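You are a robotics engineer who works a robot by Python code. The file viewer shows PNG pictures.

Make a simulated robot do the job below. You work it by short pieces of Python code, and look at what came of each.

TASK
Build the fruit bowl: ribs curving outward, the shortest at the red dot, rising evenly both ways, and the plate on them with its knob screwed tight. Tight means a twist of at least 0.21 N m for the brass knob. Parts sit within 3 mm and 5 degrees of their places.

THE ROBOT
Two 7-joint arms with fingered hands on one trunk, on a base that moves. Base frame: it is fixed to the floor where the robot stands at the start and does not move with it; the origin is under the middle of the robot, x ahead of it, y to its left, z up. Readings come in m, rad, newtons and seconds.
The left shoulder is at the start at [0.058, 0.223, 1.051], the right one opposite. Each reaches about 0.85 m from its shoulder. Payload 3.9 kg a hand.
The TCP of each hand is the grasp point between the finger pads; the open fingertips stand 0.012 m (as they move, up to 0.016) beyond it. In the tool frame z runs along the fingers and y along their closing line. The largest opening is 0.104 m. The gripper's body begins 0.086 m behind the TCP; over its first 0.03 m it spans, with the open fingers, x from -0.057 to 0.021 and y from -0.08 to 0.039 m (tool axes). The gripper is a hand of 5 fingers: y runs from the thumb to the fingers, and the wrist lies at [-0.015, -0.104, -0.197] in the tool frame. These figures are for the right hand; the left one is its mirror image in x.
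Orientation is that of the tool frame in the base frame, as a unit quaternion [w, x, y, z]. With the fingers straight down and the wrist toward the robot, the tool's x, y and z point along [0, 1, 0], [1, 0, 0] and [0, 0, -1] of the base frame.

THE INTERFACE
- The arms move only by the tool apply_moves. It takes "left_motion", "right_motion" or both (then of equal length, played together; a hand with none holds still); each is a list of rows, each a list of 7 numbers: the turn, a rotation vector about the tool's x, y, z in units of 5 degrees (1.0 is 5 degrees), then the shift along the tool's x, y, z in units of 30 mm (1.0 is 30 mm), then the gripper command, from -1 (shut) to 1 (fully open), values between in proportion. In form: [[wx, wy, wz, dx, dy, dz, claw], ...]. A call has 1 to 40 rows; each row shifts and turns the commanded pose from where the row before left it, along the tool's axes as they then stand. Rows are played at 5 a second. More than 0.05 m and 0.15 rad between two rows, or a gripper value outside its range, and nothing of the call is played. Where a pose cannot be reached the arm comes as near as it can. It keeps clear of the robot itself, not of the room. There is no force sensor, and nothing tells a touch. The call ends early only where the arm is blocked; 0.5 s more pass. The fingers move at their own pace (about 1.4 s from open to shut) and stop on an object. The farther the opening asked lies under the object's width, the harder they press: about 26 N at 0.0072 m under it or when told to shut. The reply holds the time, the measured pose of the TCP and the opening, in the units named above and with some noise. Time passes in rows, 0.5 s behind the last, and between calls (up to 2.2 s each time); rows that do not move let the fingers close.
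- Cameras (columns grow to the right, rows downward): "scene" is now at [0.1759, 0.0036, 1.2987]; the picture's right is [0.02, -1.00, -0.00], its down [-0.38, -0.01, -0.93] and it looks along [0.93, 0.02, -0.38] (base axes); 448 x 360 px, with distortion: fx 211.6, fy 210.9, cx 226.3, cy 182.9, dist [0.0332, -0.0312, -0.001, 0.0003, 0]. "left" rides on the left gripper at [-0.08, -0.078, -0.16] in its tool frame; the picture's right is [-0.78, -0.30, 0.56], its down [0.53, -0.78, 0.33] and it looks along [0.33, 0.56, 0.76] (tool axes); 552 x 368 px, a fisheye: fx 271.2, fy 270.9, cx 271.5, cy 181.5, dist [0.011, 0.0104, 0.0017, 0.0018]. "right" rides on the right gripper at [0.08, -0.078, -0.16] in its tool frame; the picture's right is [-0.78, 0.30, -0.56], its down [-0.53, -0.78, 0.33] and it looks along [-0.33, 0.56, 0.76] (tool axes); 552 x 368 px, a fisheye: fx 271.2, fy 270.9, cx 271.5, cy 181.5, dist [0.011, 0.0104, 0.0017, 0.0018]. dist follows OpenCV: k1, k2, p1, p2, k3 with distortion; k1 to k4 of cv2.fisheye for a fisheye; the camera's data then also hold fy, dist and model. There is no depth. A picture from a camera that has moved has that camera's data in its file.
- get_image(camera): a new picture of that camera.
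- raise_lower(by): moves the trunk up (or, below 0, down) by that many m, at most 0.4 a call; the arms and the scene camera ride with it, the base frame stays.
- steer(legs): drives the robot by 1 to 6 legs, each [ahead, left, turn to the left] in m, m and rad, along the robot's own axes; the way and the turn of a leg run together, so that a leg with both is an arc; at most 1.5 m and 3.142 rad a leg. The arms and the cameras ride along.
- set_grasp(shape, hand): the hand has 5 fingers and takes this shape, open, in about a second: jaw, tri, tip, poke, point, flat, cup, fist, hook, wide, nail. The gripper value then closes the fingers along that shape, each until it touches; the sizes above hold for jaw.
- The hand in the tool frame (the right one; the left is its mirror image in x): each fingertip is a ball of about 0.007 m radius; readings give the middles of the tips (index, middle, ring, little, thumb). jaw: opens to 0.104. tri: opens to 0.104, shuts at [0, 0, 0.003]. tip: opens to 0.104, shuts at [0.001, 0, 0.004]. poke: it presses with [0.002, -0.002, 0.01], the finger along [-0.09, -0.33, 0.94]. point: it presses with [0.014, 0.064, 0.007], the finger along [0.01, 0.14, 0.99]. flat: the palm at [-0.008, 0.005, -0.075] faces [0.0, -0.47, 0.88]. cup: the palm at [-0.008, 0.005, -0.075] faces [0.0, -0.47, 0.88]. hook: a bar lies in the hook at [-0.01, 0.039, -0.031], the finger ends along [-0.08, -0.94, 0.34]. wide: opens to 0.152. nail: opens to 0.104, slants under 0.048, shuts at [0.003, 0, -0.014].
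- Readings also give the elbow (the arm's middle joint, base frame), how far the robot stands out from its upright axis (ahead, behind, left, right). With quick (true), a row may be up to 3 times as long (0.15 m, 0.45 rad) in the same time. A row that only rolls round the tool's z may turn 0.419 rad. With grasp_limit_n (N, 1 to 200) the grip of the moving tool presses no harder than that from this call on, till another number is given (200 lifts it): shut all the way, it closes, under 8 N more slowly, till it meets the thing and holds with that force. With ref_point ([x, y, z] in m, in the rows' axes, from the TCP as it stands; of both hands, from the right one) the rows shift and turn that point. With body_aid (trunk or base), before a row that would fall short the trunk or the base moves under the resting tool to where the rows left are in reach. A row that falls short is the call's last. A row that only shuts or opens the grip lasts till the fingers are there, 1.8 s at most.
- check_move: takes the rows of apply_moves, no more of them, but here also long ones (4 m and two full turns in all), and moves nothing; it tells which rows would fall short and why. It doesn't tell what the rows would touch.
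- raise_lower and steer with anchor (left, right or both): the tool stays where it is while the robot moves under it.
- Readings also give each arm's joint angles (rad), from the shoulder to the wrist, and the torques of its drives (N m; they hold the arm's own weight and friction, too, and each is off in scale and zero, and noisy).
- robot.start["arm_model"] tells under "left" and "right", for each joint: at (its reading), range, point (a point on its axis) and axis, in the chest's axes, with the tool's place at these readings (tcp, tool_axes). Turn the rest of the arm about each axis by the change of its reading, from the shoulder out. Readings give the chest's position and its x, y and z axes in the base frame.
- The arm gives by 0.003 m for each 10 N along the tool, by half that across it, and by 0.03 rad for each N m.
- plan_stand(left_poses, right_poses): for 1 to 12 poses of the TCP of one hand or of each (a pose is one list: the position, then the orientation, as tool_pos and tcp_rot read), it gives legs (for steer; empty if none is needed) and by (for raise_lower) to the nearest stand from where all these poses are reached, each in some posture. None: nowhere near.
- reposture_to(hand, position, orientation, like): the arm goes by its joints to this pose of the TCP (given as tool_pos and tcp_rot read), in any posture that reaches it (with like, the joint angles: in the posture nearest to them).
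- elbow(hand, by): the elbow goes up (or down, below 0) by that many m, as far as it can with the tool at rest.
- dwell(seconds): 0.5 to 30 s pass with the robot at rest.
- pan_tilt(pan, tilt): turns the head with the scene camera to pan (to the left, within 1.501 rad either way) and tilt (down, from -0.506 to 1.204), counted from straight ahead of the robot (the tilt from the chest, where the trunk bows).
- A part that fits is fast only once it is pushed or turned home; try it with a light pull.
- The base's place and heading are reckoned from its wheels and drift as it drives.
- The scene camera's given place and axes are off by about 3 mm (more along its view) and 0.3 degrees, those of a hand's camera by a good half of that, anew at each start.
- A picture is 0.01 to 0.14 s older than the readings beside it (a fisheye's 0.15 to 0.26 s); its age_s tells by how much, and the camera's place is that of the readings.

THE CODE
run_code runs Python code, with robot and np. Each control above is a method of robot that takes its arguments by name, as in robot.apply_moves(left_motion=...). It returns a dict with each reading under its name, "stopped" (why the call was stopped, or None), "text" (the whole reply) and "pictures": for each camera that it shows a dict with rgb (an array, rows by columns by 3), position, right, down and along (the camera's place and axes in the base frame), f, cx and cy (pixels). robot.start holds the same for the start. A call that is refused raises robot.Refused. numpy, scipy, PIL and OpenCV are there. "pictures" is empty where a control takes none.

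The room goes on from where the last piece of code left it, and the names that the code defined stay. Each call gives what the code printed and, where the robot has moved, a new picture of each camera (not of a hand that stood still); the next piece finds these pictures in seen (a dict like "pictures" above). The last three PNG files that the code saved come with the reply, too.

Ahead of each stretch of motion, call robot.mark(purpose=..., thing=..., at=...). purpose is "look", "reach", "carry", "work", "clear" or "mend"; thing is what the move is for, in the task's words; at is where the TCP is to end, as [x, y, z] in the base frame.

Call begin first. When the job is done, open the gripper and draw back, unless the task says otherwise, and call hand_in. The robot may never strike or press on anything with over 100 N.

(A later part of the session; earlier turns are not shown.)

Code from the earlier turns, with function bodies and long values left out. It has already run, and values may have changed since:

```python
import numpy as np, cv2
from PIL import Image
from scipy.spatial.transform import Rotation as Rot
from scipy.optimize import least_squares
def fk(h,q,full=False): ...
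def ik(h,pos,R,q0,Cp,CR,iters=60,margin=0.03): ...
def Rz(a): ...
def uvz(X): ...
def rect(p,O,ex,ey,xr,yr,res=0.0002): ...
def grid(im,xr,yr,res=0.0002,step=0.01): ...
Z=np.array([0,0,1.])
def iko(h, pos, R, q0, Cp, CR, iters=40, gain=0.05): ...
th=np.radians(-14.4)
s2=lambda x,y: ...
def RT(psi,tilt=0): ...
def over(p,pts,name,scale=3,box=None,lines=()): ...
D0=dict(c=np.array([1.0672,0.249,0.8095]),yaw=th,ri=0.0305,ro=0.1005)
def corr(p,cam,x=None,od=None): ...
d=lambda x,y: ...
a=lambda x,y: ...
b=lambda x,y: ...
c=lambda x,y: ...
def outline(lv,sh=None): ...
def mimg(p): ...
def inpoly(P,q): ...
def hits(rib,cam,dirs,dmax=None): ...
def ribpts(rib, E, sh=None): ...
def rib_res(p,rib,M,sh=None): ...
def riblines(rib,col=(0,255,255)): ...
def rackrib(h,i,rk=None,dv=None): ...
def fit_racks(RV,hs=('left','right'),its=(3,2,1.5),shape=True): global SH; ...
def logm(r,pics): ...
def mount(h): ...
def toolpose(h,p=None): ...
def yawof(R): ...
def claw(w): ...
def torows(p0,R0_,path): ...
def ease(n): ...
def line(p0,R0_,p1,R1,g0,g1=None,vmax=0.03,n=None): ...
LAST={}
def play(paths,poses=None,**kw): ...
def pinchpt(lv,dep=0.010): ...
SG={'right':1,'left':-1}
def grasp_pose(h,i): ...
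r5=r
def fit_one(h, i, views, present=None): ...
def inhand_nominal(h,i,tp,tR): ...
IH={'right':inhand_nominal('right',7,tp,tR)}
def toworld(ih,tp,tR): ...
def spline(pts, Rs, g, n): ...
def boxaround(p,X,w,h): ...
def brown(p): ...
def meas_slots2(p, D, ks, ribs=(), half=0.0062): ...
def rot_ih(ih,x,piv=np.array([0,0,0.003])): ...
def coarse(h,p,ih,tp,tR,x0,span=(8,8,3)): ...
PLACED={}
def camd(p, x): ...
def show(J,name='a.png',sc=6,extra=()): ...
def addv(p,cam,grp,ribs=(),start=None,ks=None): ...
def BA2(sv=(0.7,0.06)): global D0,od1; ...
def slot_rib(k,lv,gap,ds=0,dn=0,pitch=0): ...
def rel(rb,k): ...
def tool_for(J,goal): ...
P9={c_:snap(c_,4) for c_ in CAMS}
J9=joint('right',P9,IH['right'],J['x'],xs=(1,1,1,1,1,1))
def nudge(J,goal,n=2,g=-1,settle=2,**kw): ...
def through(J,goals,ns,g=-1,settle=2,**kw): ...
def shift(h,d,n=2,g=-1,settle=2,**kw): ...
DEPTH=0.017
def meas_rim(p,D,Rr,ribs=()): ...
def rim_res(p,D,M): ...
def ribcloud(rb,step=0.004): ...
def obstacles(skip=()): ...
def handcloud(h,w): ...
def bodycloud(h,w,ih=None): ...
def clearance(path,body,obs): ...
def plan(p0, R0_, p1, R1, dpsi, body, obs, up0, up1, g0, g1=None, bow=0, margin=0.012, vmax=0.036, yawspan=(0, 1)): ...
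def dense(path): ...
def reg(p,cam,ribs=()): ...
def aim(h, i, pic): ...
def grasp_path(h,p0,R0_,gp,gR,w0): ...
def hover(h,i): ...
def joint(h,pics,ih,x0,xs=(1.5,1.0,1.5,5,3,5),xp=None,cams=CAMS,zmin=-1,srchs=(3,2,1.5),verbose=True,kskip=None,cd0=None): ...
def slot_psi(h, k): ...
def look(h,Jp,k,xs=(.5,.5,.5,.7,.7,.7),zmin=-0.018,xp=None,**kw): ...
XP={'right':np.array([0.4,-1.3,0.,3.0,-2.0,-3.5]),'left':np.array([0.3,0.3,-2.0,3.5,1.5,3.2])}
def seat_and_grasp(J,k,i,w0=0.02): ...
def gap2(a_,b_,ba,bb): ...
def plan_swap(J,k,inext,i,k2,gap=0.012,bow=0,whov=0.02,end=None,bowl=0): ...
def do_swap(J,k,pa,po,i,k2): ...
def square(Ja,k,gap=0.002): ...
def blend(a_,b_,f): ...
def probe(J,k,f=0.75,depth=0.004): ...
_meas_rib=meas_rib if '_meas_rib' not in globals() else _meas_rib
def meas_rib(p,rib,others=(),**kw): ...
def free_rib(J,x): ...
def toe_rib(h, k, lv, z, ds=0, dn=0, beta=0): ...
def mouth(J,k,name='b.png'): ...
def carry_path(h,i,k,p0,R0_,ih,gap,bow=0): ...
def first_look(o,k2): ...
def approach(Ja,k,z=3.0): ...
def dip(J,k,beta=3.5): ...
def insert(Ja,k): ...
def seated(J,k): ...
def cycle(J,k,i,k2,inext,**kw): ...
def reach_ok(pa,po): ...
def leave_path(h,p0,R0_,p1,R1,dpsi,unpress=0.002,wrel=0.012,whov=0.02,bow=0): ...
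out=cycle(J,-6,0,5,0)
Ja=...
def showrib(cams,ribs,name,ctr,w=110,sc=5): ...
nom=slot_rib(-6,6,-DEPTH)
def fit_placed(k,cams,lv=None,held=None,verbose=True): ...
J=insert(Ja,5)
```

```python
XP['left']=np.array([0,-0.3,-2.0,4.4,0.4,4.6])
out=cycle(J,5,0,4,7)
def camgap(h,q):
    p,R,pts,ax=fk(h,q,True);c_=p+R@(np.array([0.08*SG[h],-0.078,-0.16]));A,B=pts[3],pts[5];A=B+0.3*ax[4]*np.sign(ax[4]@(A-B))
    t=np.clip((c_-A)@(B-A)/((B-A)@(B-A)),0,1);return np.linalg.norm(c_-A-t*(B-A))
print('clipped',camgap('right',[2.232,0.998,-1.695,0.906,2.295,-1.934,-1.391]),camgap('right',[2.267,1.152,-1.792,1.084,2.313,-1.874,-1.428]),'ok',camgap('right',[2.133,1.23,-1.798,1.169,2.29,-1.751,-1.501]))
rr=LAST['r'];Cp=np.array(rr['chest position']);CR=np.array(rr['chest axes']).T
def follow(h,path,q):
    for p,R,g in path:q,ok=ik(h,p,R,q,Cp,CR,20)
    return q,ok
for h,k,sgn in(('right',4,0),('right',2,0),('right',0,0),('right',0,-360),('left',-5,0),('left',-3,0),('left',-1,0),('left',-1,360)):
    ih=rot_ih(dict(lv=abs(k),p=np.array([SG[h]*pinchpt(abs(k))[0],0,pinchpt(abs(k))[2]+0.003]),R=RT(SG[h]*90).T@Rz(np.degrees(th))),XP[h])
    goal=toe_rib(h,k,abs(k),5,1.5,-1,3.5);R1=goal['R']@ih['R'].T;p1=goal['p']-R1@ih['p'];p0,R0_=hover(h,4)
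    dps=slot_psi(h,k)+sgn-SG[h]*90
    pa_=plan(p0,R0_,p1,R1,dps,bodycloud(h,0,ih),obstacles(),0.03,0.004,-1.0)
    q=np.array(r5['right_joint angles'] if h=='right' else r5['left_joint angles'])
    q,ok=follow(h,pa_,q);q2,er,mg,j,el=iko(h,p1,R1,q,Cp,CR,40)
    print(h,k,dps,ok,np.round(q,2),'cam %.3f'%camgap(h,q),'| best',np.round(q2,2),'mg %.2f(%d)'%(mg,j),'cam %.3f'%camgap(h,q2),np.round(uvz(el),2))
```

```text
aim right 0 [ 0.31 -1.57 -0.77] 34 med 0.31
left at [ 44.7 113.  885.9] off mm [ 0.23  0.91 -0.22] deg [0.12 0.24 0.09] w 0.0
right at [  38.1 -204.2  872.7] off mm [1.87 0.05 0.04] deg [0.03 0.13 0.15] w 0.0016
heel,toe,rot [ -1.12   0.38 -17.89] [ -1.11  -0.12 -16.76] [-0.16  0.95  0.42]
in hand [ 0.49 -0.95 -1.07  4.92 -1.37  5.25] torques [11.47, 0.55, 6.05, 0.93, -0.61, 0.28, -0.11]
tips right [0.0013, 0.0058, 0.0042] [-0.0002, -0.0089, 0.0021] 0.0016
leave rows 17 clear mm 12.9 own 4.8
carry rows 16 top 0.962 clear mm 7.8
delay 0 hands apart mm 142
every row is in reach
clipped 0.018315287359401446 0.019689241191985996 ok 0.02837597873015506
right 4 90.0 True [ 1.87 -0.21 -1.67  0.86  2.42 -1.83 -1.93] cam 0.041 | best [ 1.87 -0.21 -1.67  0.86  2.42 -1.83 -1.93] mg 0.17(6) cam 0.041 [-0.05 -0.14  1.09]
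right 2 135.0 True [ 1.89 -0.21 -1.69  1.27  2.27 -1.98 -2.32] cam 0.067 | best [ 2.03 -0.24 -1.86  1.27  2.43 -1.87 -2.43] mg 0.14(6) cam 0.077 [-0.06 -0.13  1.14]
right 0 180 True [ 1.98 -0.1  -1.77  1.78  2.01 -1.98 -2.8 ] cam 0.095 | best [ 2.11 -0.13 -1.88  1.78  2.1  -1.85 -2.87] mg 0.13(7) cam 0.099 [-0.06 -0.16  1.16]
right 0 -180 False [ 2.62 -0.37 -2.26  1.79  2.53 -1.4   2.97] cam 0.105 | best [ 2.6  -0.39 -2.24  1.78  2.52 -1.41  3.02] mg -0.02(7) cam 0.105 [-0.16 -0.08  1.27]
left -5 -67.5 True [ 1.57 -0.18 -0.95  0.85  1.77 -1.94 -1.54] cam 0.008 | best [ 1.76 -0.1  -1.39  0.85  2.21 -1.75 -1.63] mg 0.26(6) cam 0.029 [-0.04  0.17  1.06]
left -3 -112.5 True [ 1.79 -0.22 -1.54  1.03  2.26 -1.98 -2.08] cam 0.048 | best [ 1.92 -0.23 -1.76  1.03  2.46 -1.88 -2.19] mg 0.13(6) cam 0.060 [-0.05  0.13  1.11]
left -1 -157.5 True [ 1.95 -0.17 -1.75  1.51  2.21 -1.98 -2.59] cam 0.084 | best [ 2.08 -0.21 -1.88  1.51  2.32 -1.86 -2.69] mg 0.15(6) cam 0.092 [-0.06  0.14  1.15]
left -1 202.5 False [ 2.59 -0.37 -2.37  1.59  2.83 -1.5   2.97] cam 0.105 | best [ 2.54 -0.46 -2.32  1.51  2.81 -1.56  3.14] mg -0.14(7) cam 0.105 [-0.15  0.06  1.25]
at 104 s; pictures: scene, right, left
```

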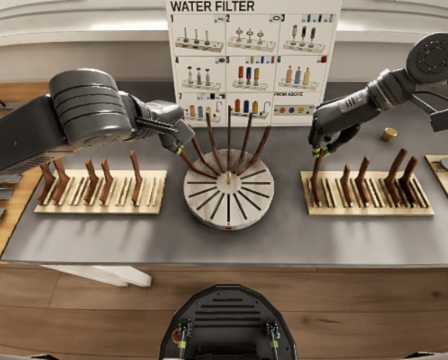

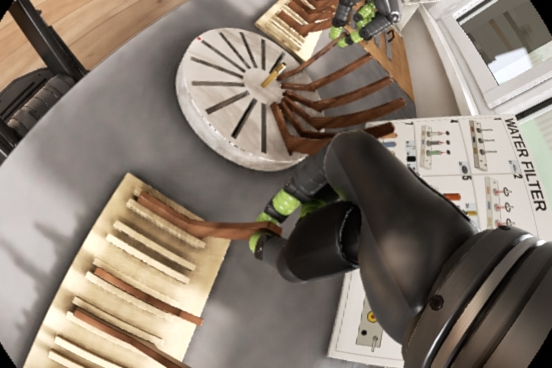

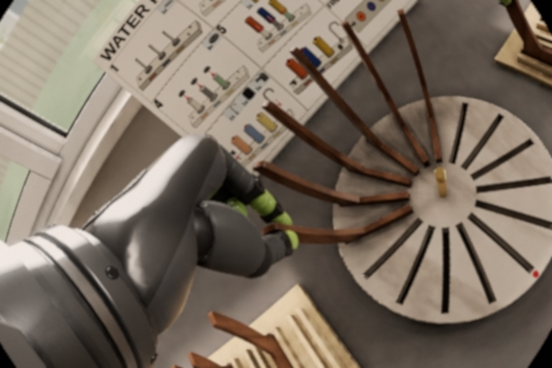

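```python
Ja=do_swap(out[0],5,out[1],out[2],0,4)
```

```text
left at [ 41.5 435.5 919.5] off mm [0.66 0.72 0.58] deg [-0.18 -0.29 -0.14] w 0.0187
right at [ -6.9 113.  913.5] off mm [-2.86 -1.57  0.92] deg [-0.02 -0.47  0.  ] w 0.0015
elbows [-0.2301  0.516   1.0147] [-0.0462 -0.1458  1.0845] [1.833, -0.176, -1.536, 0.92, 2.314, -1.866, -1.854]
coarse [ 0.5 -1.3 -2.2  4.2 -2.2 -4.3] 0.97
in hand [ 0.22 -0.1  -2.27  4.96 -1.64 -4.01]
  right d [ 0.5   0.   -0.74  0.14  0.04  0.02] slots 66 rim 35 placed 47 rib 46 med 0.20 bias 0.24
  left d [ 2.03 -1.03  0.47 -0.01 -0.01  0.08] slots 17 rim 3 placed 10 rib 5 med 0.67 bias -0.01
  scene d [-0.04 -0.02 -0.12  0.01  0.01 -0.  ] slots 77 rim 20 placed 39 rib 26 med 0.08 bias -0.09
heel,toe,rot [-0.74 -0.21 18.93] [-0.64 -1.15 15.34] [-1.65 -3.04  0.75]
placed 5 shift [ 0.7 -0.  -1.3] turn [-0.7  0.8  0.2] [60, 3, 11] med 0.19
at 109 s; pictures: scene, right, left, a.png
```

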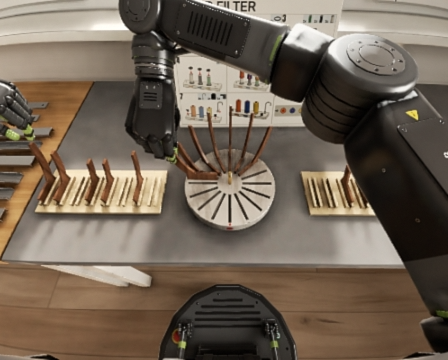

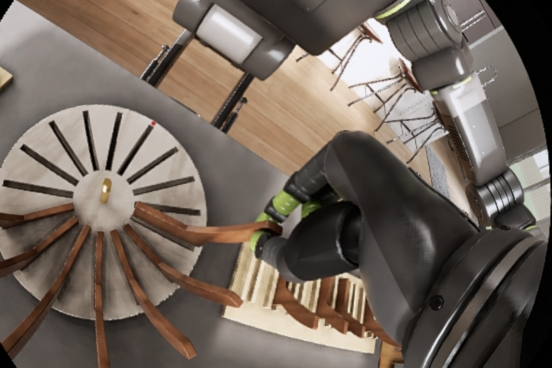

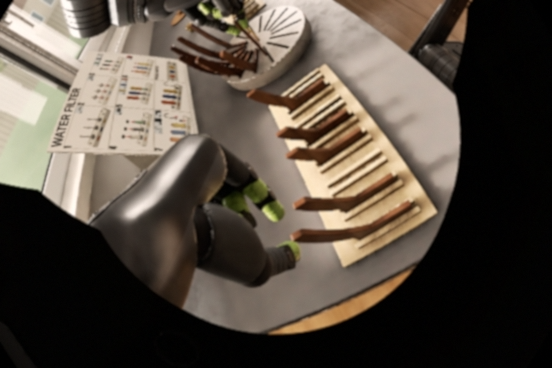

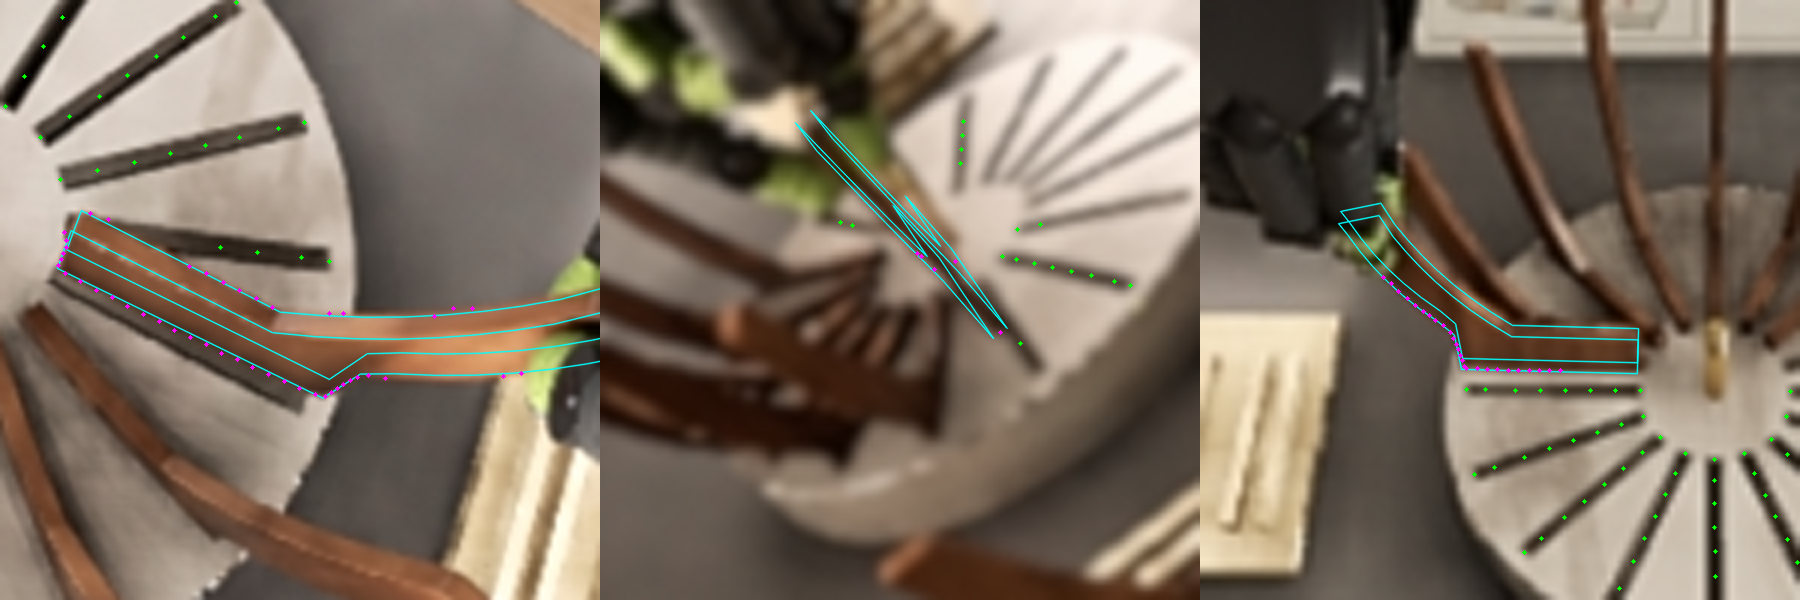

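```python
meas_rib1=meas_rib if 'meas_rib1' not in globals() else meas_rib1
def meas_rib(p,rib,others=(),**kw):
    M=meas_rib1(p,rib,others,**kw)
    if 'm2' not in p: p['m2']=62-(np.asarray(p['rgb'][...,0],float)-p['rgb'][...,1])
    M2=_meas_rib(dict(p,m=p['m2']),rib,others,**dict(kw,cmin=24))
    have={tuple(m[:3]) for m in M}
    add=[m for m in M2 if tuple(m[:3]) not in have]
    return np.r_[M,np.array(add).reshape(-1,7)]
Ja=joint('right',Ja['P'],IH['right'],Ja['x'],xs=(1.2,0.8,1.2,3,3,3),xp=XP['right'],cd0=Ja['cd']);print(*rel(Ja['rib'],4));show(Ja,sc=4)
J=insert(Ja,4)
```

```text
in hand [ 0.47 -0.41 -2.06  4.63 -1.91 -3.92]
  right d [ 0.54  0.03 -0.62  0.12  0.02  0.03] slots 66 rim 34 placed 57 rib 63 med 0.24 bias 0.41
  left d [ 2.09 -0.96  0.48 -0.01  0.    0.06] slots 17 rim 3 placed 11 rib 6 med 0.54 bias -0.06
  scene d [-0.03 -0.03 -0.16  0.02  0.02 -0.  ] slots 77 rim 20 placed 40 rib 26 med 0.12 bias -0.15
[-0.57  0.   18.69] [-0.46 -0.82 14.79] [-1.34 -3.3   0.66]
right at [ -2.2 115.3 900.6] off mm [ 1.13  0.65 -1.42] deg [-0.01  0.04  0.11] w 0.0015
heel,toe,rot [-0.06 -1.64  5.3 ] [ 0.07 -1.39  1.22] [-0.05 -3.45 -0.21]
in hand [ 0.75 -0.48 -1.78  4.85 -1.95 -3.62] {'right': (42, 0.18), 'left': (1, 0.13), 'scene': (14, 0.05)}
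right at [ -4.2 118.8 890.9] off mm [-0.24  0.03  0.86] deg [-0.02  0.27 -0.25] w 0.0015
heel,toe,rot [ 0.34 -0.55 -3.34] [ 0.4   0.57 -6.01] [-0.04 -2.25 -0.95]
in hand [ 1.84 -0.8  -2.28  5.07 -2.93 -2.92] change [ 1.1 -0.3 -0.5  0.2 -1.   0.7] [14.96, 0.63, 4.85, 0.08, 0.44, -0.39, 0.01] {'right': (38, 0.16), 'left': (3, 0.08), 'scene': (20, 0.16)}
at 112 s; pictures: scene, right, a.png, b.png
```

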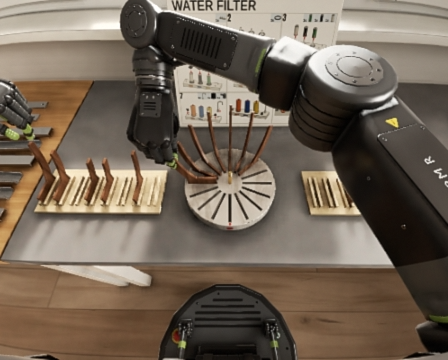

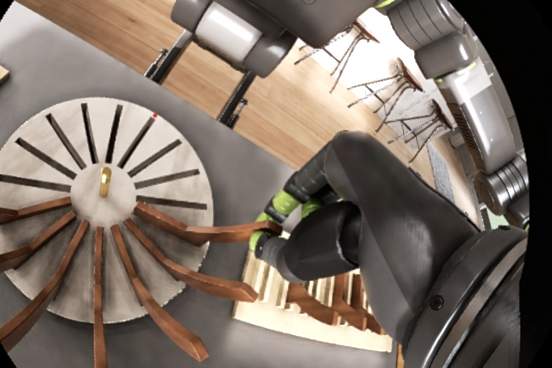

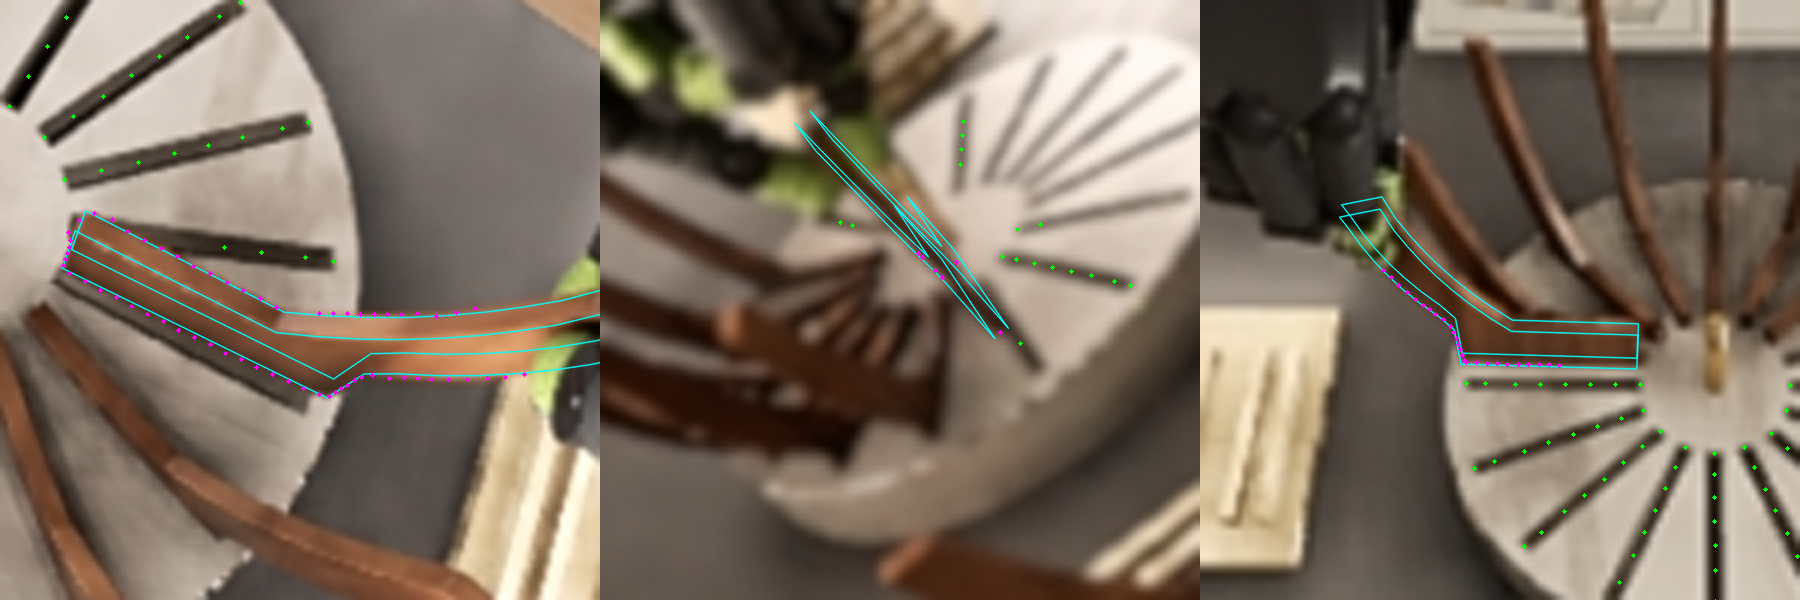

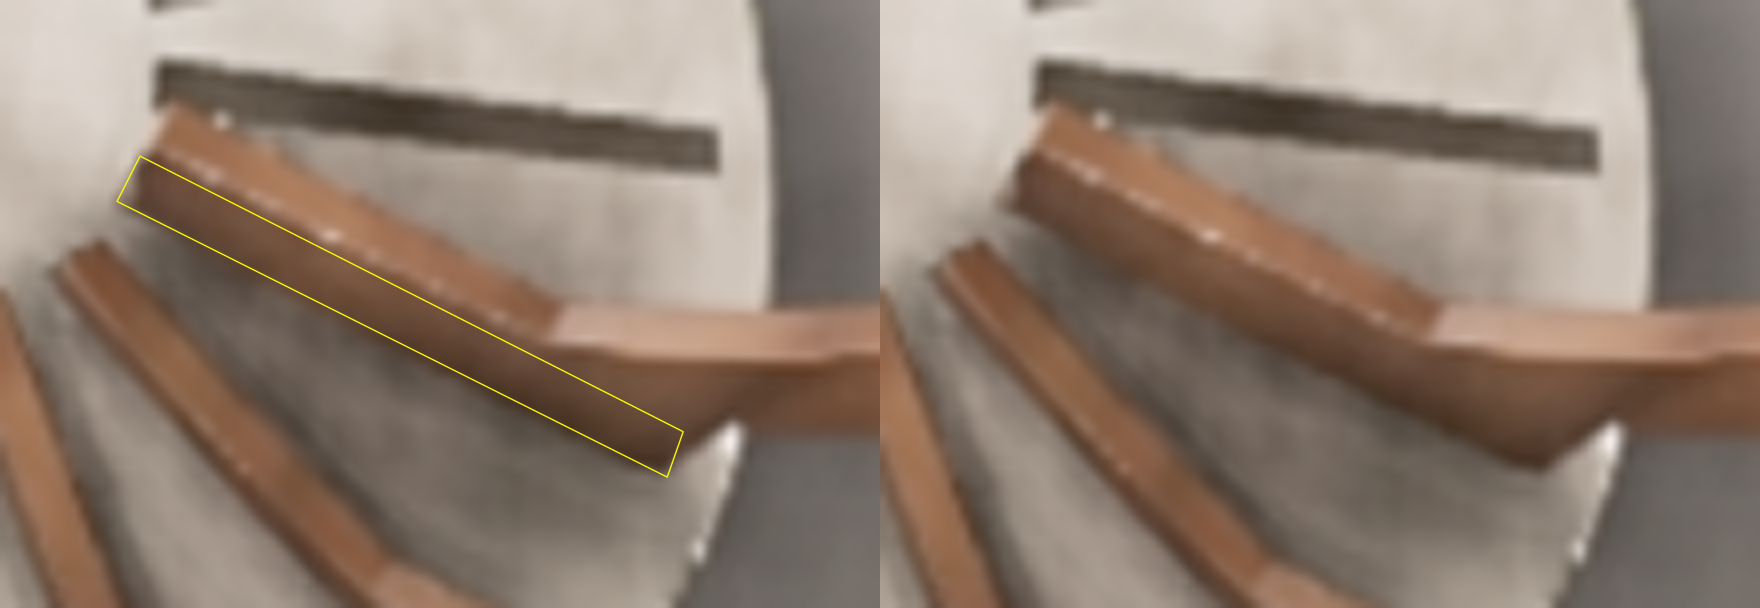

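```python
print(LAST['r']['left_joint angles'],camgap('left',LAST['r']['left_joint angles']))
robot.mark(purpose="reach",thing="rib of level 5",at=grasp_pose('left',7)[0].tolist())
r=robot.elbow(hand="left",by=0.10)
print(r['stopped'],r['left_joint angles'],camgap('left',r['left_joint angles']),uvz(np.array(r['left_elbow'])))
J=look('right',J,4,zmin=-0.013,verbose=False)
```

```text
[1.388, 1.168, -0.815, 1.286, 1.983, -1.855, -1.344] 0.026853045458613504
None [2.292, 1.197, -2.152, 1.279, 2.421, -1.562, -1.564] 0.04647524162068047 [-0.2482  0.5225  1.1148]
heel,toe,rot [ 0.55 -0.27 -3.68] [ 0.6   0.88 -6.17] [ 0.12 -2.1  -0.96]
at 114 s; pictures: scene
```

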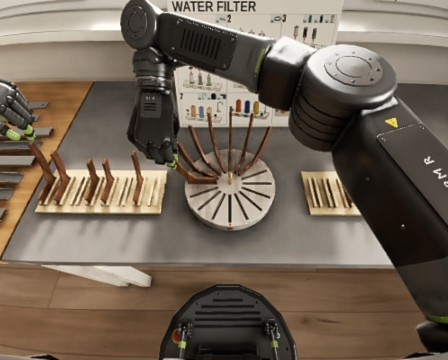

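```python
out=cycle(J,4,7,-5,5)
if out and reach_ok(*out[1:]): Ja=do_swap(out[0],4,out[1],out[2],7,-5)
```

```text
aim left 7 [ 0.37 -2.4   0.29] 48 med 0.12
right at [ -3.7 121.8 875.5] off mm [0.89 0.27 1.1 ] deg [0.04 0.04 0.26] w 0.0016
left at [ 39.4 432.7 880.8] off mm [-1.85  1.69 -3.05] deg [ 0.08 -0.02 -0.08] w 0.0033
heel,toe,rot [ -0.03  -0.28 -17.49] [ -0.02   0.24 -17.48] [-0.19  0.01 -0.44]
in hand [ 2.22 -1.09 -3.39  5.08 -2.93 -2.23] torques [14.09, 0.95, 4.28, -0.08, 0.29, -0.48, -0.03]
tips left [-0.001, 0.0061, 0.0041] [-0.0004, -0.0076, 0.0022] 0.0033
leave rows 21 clear mm 4.1 own 4.6
carry rows 21 top 1.009 clear mm 8.4
delay 0 hands apart mm 133
every row is in reach
right at [  33.2 -385.5  908.3] off mm [-2.13 -0.36  0.71] deg [-0.14 -0.17 -0.11] w 0.0192
left at [  43.3 -112.7  923.7] off mm [ 1.46 -2.26 -0.11] deg [0.24 0.31 0.2 ] w 0.0028
elbows [-0.0429  0.1667  1.0936] [-0.253  -0.5335  1.0677] [1.871, -0.105, -1.599, 0.841, 2.428, -1.682, -1.684]
coarse [ 0.  -0.3 -2.   1.9  1.9  2.6] 0.97
in hand [-0.99 -0.93 -5.    2.22  2.04  2.61]
  left d [-0.37 -3.96 -0.5  -0.04  0.09 -0.01] slots 63 rim 34 placed 63 rib 71 med 0.13 bias 0.15
  right d [-1.81 -1.83 -0.68  0.04 -0.    0.03] slots 46 rim 10 placed 21 rib 7 med 0.12 bias -0.23
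  scene d [-0.31 -0.21  0.39  0.06 -0.04 -0.06] slots 63 rim 19 placed 49 rib 55 med 0.15 bias 0.16
heel,toe,rot [ 8.6  -4.19 20.19] [ 8.9  -6.94 14.53] [-2.45 -4.84  2.21]
placed 4 shift [ 1.  -0.   0.6] turn [ 0.4 -0.9 -0. ] [14, 16, 34] med 0.10
at 123 s; pictures: scene, right, left, a.png
```

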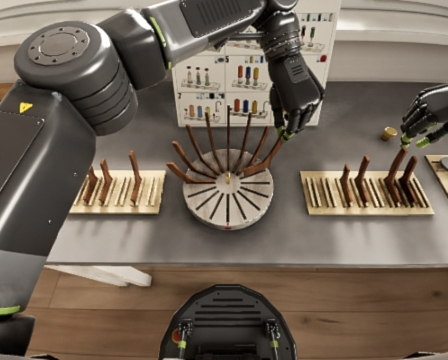

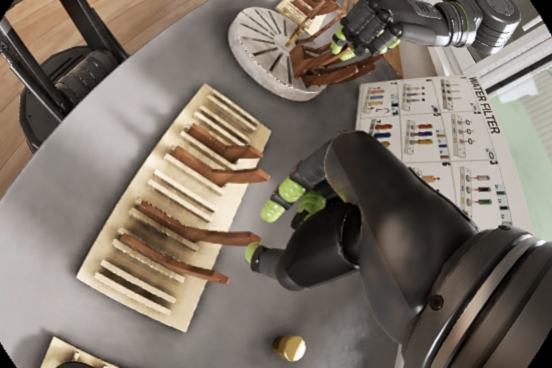

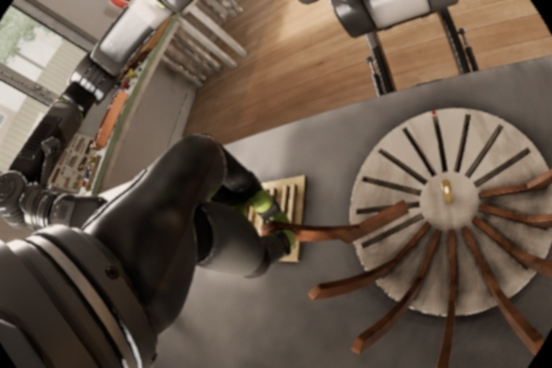

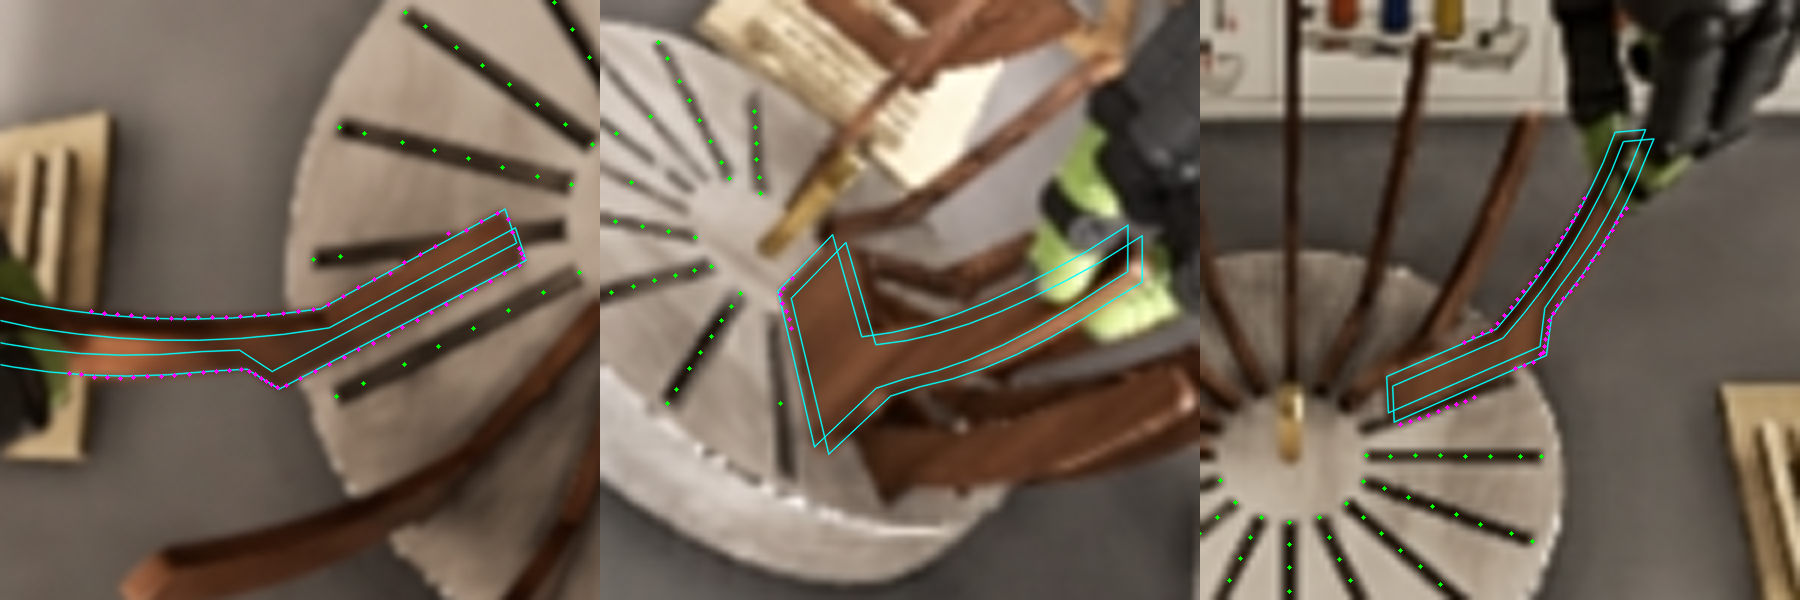

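```python
J=insert(Ja,-5)
```

```text
left at [  43.3 -106.5  909.4] off mm [ 1.1   1.24 -0.82] deg [-0.23 -0.08  0.03] w 0.0028
heel,toe,rot [0.69 2.47 6.61] [0.85 2.18 1.97] [ 0.07 -3.92  0.25]
in hand [-1.   -0.68 -4.99  2.31  2.33  2.47] {'left': (51, 0.11), 'right': (1, 0.48), 'scene': (35, 0.15)}
left at [  41.7 -111.3  897.8] off mm [-0.64 -0.29  0.51] deg [ 0.26 -0.18 -0.19] w 0.0028
heel,toe,rot [-0.98 -0.33 -3.93] [-0.97 -0.24 -4.94] [ 0.56 -0.85 -0.07]
in hand [-0.57 -0.37 -5.44  2.58  2.22  2.26] change [ 0.4  0.3 -0.4  0.3 -0.1 -0.2] [16.12, -0.38, 5.26, -0.51, 0.68, -0.25, -0.16] {'left': (49, 0.09), 'right': (3, 0.25), 'scene': (37, 0.08)}
at 126 s; pictures: scene, left, b.png
```

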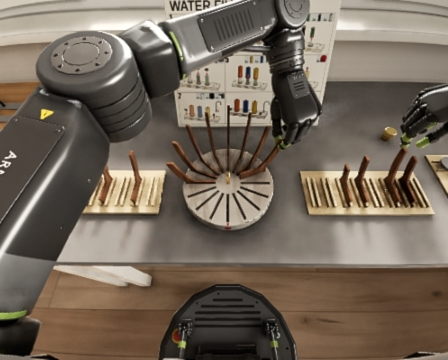

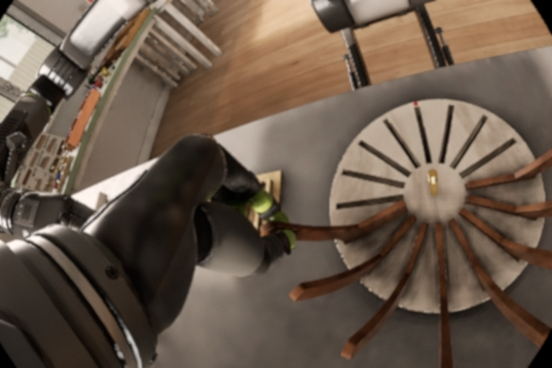

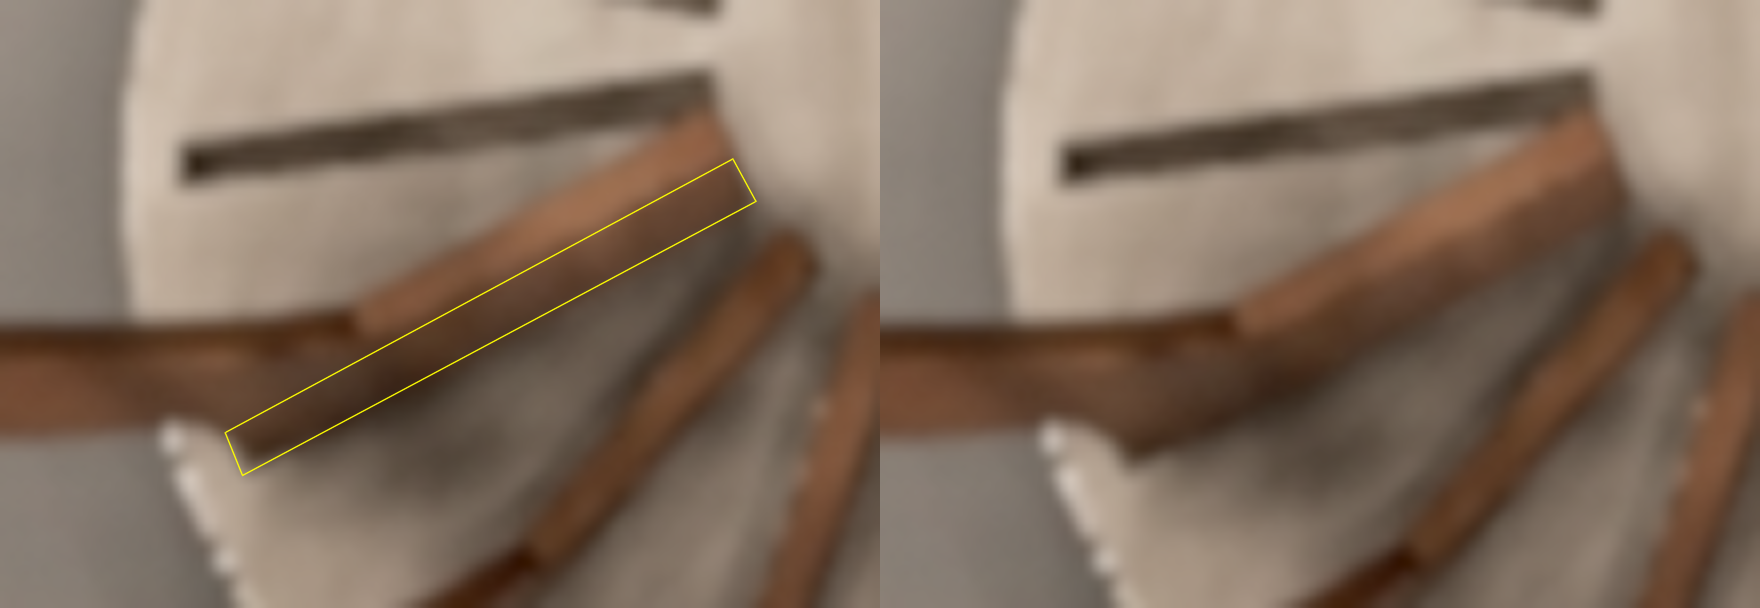

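```python
out=cycle(J,-5,5,-4,1)
if out:
    print(np.round(clearance(out[1]['left'],bodycloud('left',0.014),obstacles([-5]))*1e3))
    if reach_ok(*out[1:]): Ja=do_swap(out[0],-5,out[1],out[2],5,-4)
```

```text
aim right 5 [ 3.51 -0.23 -0.27] 41 med 0.47
left at [  43.3 -112.3  883.4] off mm [-0.44  0.8   0.93] deg [-0.53  0.2  -0.11] w 0.0032
right at [  38.8 -383.6  870.1] off mm [-0.07  0.5  -2.49] deg [ 0.25 -0.   -0.06] w 0.0026
heel,toe,rot [ -0.44  -0.04 -17.71] [ -0.43  -0.47 -16.93] [-0.27  0.66  0.36]
in hand [-0.36 -0.11 -5.35  2.77  1.15  1.86] torques [15.44, -0.11, 4.16, -0.1, 0.36, -0.35, -0.15]
tips right [0.002, 0.0056, 0.0041] [-0.0001, -0.0098, 0.002] 0.0026
leave rows 17 clear mm 2.2 own 3.1
carry rows 16 top 0.96 clear mm 9.5
delay 0 hands apart mm 109
every row is in reach
[ 2.  2.  2.  5. 15. 24. 40. 52. 52. 42. 29. 20. 21. 30. 27. 18. 16. 16. 16.]
left at [ 32.4 217.5 897.9] off mm [-1.32 -0.87  0.87] deg [ 0.43  0.05 -0.03] w 0.0196
right at [  -3.1 -119.2  913.8] off mm [ 0.08 -1.42  1.3 ] deg [-0.07  0.09  0.12] w 0.0026
elbows [-0.1948  0.5009  1.0922] [-0.1168 -0.4214  1.1397] [2.107, 0.717, -1.712, 2.407, 1.131, -1.581, 1.754]
coarse [ 0.5 -1.3 -2.2  1.7 -0.7 -3.3] 0.98
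in hand [ 1.8  -1.12 -1.8   2.16 -1.65 -2.89]
  right d [ 0.46  3.29 -0.89 -0.02 -0.09  0.16] slots 50 rim 32 placed 76 rib 42 med 0.15 bias 0.35
  left d [ 0.41 -1.29  0.41  0.02 -0.    0.09] slots 53 rim 9 placed 36 rib 21 med 0.38 bias -0.19
  scene d [ 0.05  0.02 -0.29 -0.    0.03 -0.02] slots 55 rim 16 placed 50 rib 25 med 0.07 bias 0.13
heel,toe,rot [-2.43  2.31 18.28] [-2.34  2.46 14.67] [ 1.57 -3.05 -0.09]
placed -5 shift [-1.2 -0.4  0.2] turn [-0.2 -0.  -0. ] [61, 57, 33] med 0.07
at 135 s; pictures: scene, right, left, a.png
```

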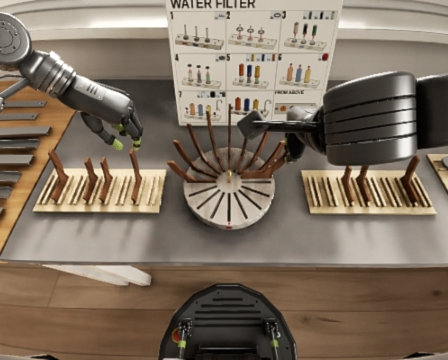

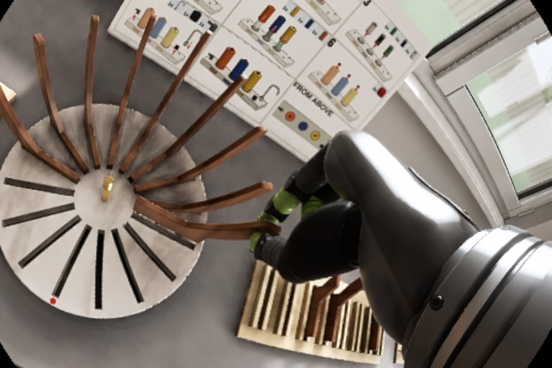

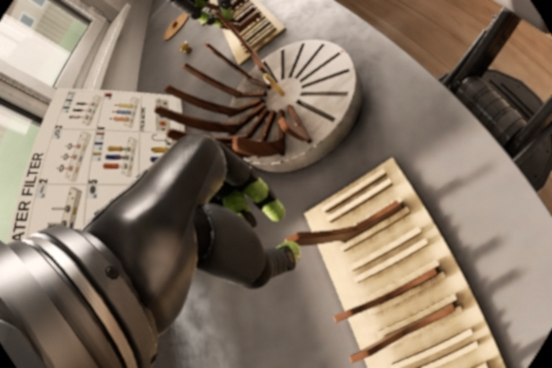

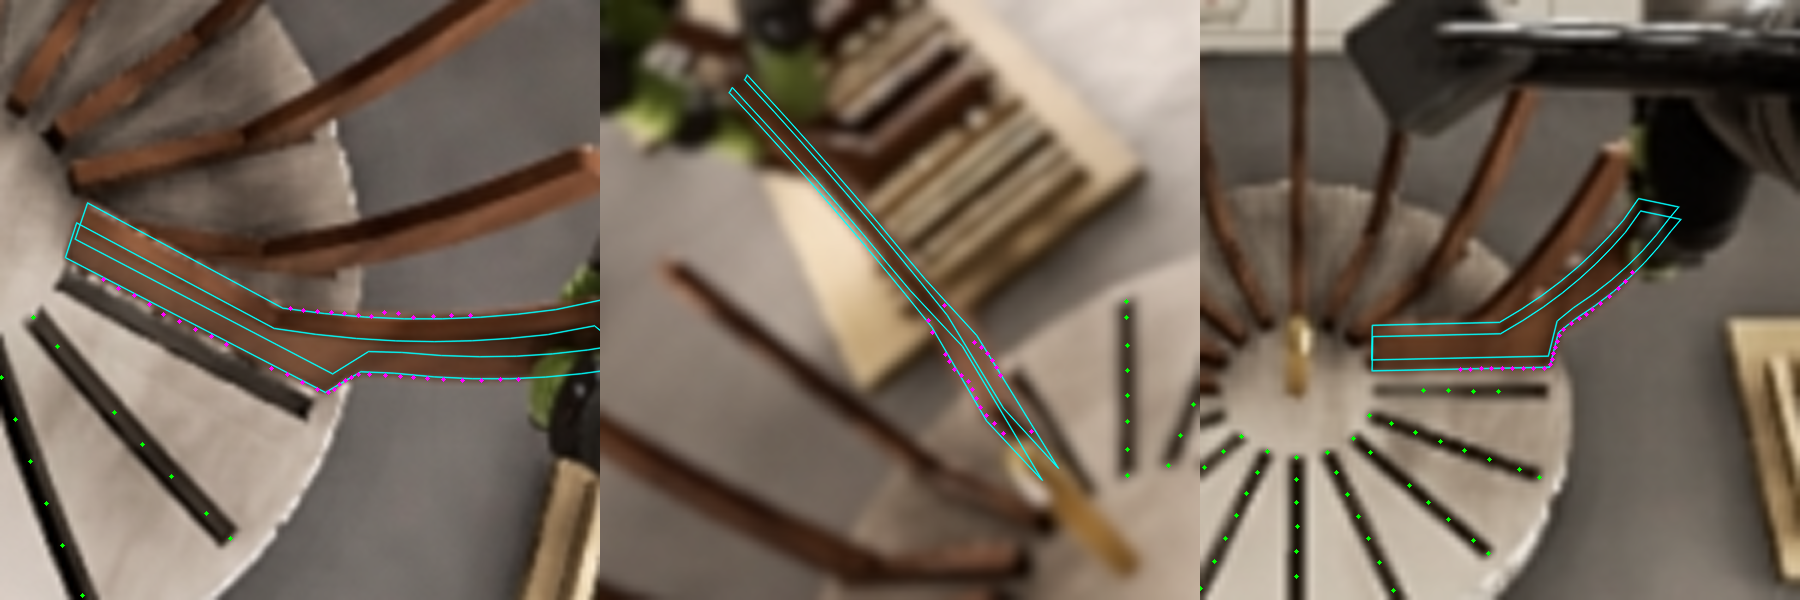

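```python
p=Ja['cams']['right'];bx=boxaround(p,Ja['rib']['p']+Ja['rib']['R']@[-0.015,0,0.01],150,90)
Image.fromarray(np.vstack([over(p,[],None,9,bx,riblines(Ja['rib'])),over(p,[],None,9,bx)])).save('a.png')
tp,tR=toolpose('right',J9['P']['right']) if 'P' in J9 else toolpose('right',P9['right'])
xr=(-0.07,0.07);yr=(-0.03,0.09)
im=grid(rect(corr(P9['scene'],'scene'),tp,-tR[:,1],-tR[:,2],xr,yr,0.00015),xr,yr,0.00015)
S_=handcloud('right',0)
for s_ in S_[:30]:
    cv2.circle(im,(int((-s_[1]-xr[0])/0.00015),int((yr[1]+s_[2])/0.00015)),int(s_[3]/0.00015),(255,255,0),1)
Image.fromarray(im).save('b.png')
```

```text
at 135 s; pictures: a.png, b.png
```

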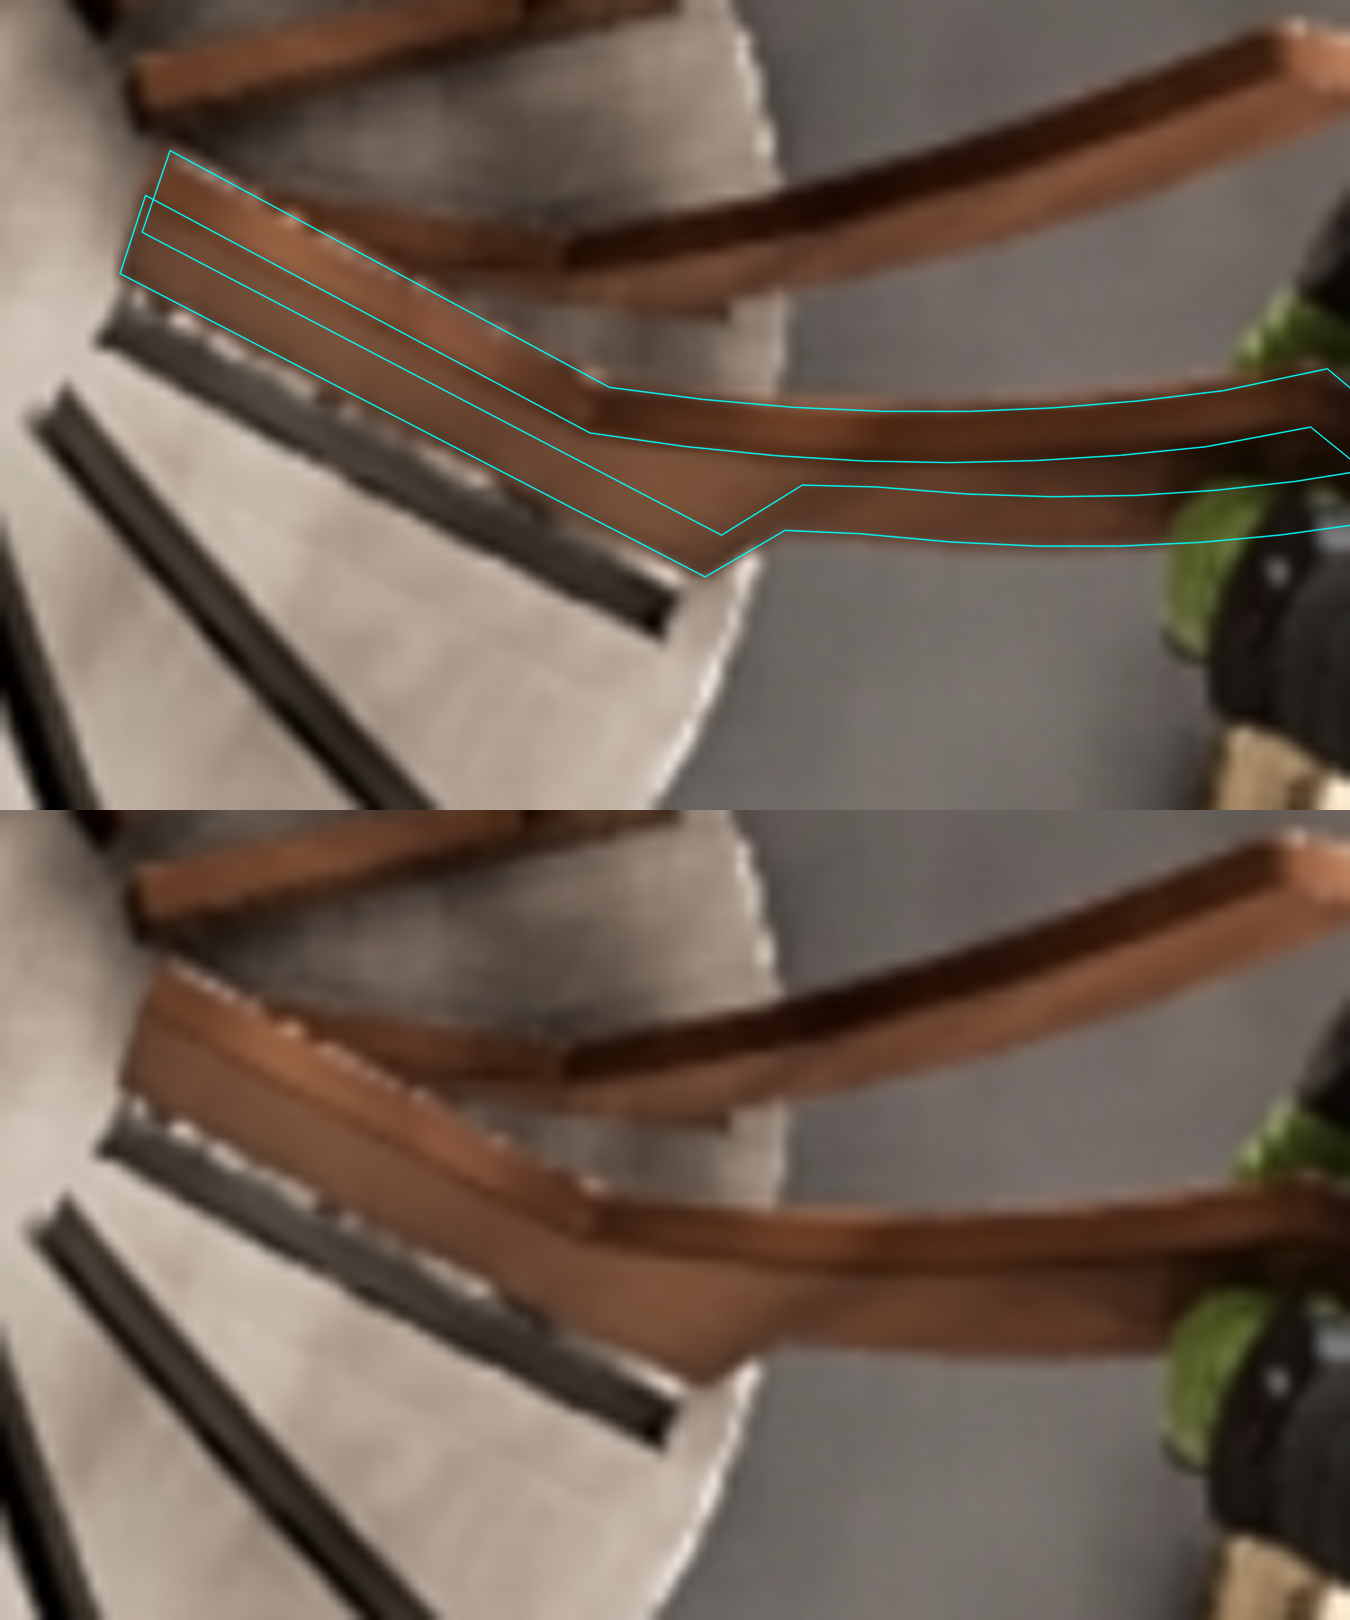

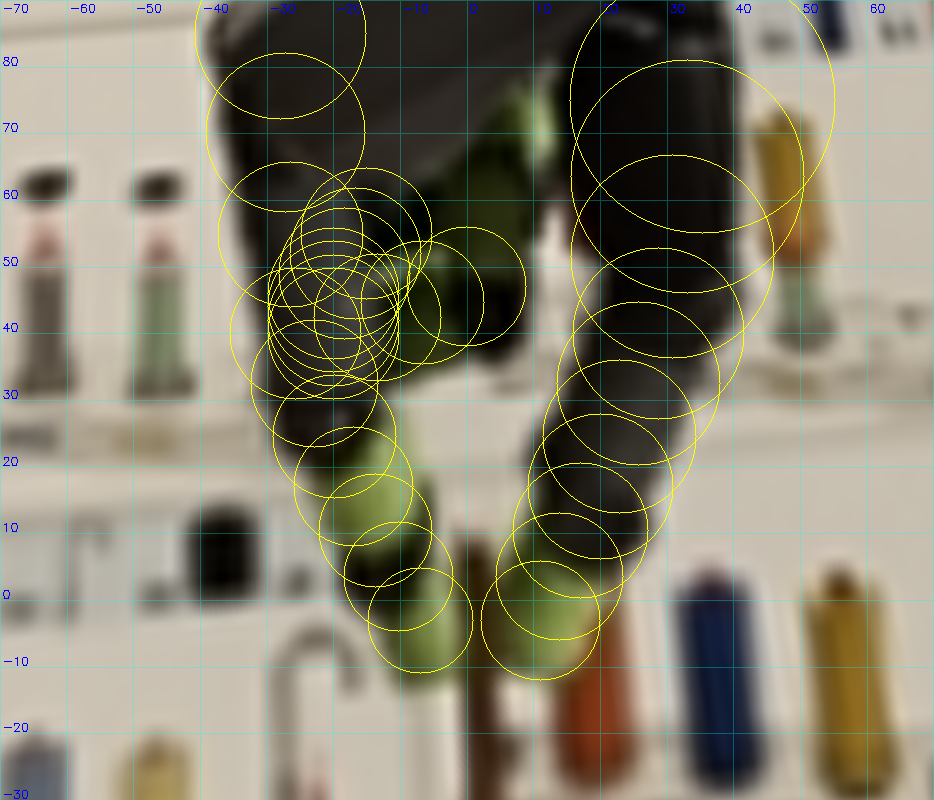

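```python
def hits(rib,cam,dirs,dmax=None):
    P,t=outline(rib['lv']);R=rib['R'];o=R.T@(cam-rib['p']);d=dirs@R;out=np.zeros(len(d),bool)
    if abs(rib['p'][2]-D0['c'][2]-0.008)<0.003 and np.linalg.norm(rib['p'][:2]-D0['c'][:2])<0.12: P[:2,1]=-0.008
    for y in(-t/2,0,t/2):
        lam=(y-o[1])/np.where(abs(d[:,1])<1e-9,1e-9,d[:,1]);q=o+lam[:,None]*d
        out|=inpoly(P,q[:,[0,2]])&(lam>0)&(True if dmax is None else lam<dmax)
    return out
def leave_path(h,p0,R0_,p1,R1,dpsi,unpress=0.002,wrel=0.010,whov=0.02,bow=0):
    q=p0+unpress*Z
    pa=[(q,R0_,claw(wrel))]*3
    return pa+plan(q,R0_,p1,R1,dpsi,bodycloud(h,whov),obstacles(),0.04,0.003,claw(wrel),claw(whov),bow=bow,margin=0.019)
Ja=joint('right',Ja['P'],IH['right'],Ja['x'],xs=(1.2,0.8,1.2,3,3,3),xp=XP['right'],cd0=Ja['cd']);print(*rel(Ja['rib'],-4))
J=insert(Ja,-4)
```

```text
in hand [ 2.28 -1.41 -2.17  2.04 -1.93 -2.91]
  right d [ 0.45  3.31 -0.85 -0.02 -0.08  0.18] slots 50 rim 32 placed 69 rib 53 med 0.18 bias 0.31
  left d [ 0.33 -1.24  0.44 -0.03  0.02  0.08] slots 53 rim 9 placed 47 rib 21 med 0.34 bias -0.18
  scene d [ 0.07  0.03 -0.34 -0.01  0.03 -0.01] slots 55 rim 16 placed 53 rib 33 med 0.08 bias 0.16
[-2.54  2.19 18.59] [-2.42  2.33 14.64] [ 1.68 -3.33 -0.06]
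right at [  -4.1 -123.2  901.2] off mm [ 0.13 -0.25 -1.24] deg [ 0.08 -0.37  0.1 ] w 0.0026
heel,toe,rot [ 2.37 -0.43  6.73] [ 2.52 -0.43  2.2 ] [ 0.07 -3.83  0.  ]
in hand [ 2.61 -1.2  -1.92  2.31 -2.32 -2.92] {'right': (42, 0.23), 'left': (13, 0.08), 'scene': (24, 0.1)}
right at [  -2.  -125.4  889. ] off mm [ 1.36 -0.67  0.02] deg [-0.24  0.18  0.09] w 0.0026
heel,toe,rot [ 0.64 -0.25 -6.  ] [ 0.69  1.07 -8.16] [-0.69 -1.82 -1.12]
in hand [ 3.57 -1.46 -1.87  2.8  -2.74 -1.85] change [ 1.  -0.3  0.1  0.5 -0.4  1.1] [10.07, -0.72, 5.23, -0.71, -0.98, -0.17, -0.11] {'right': (41, 0.1), 'left': (22, 0.43), 'scene': (28, 0.08)}
at 138 s; pictures: scene, right, b.png
```

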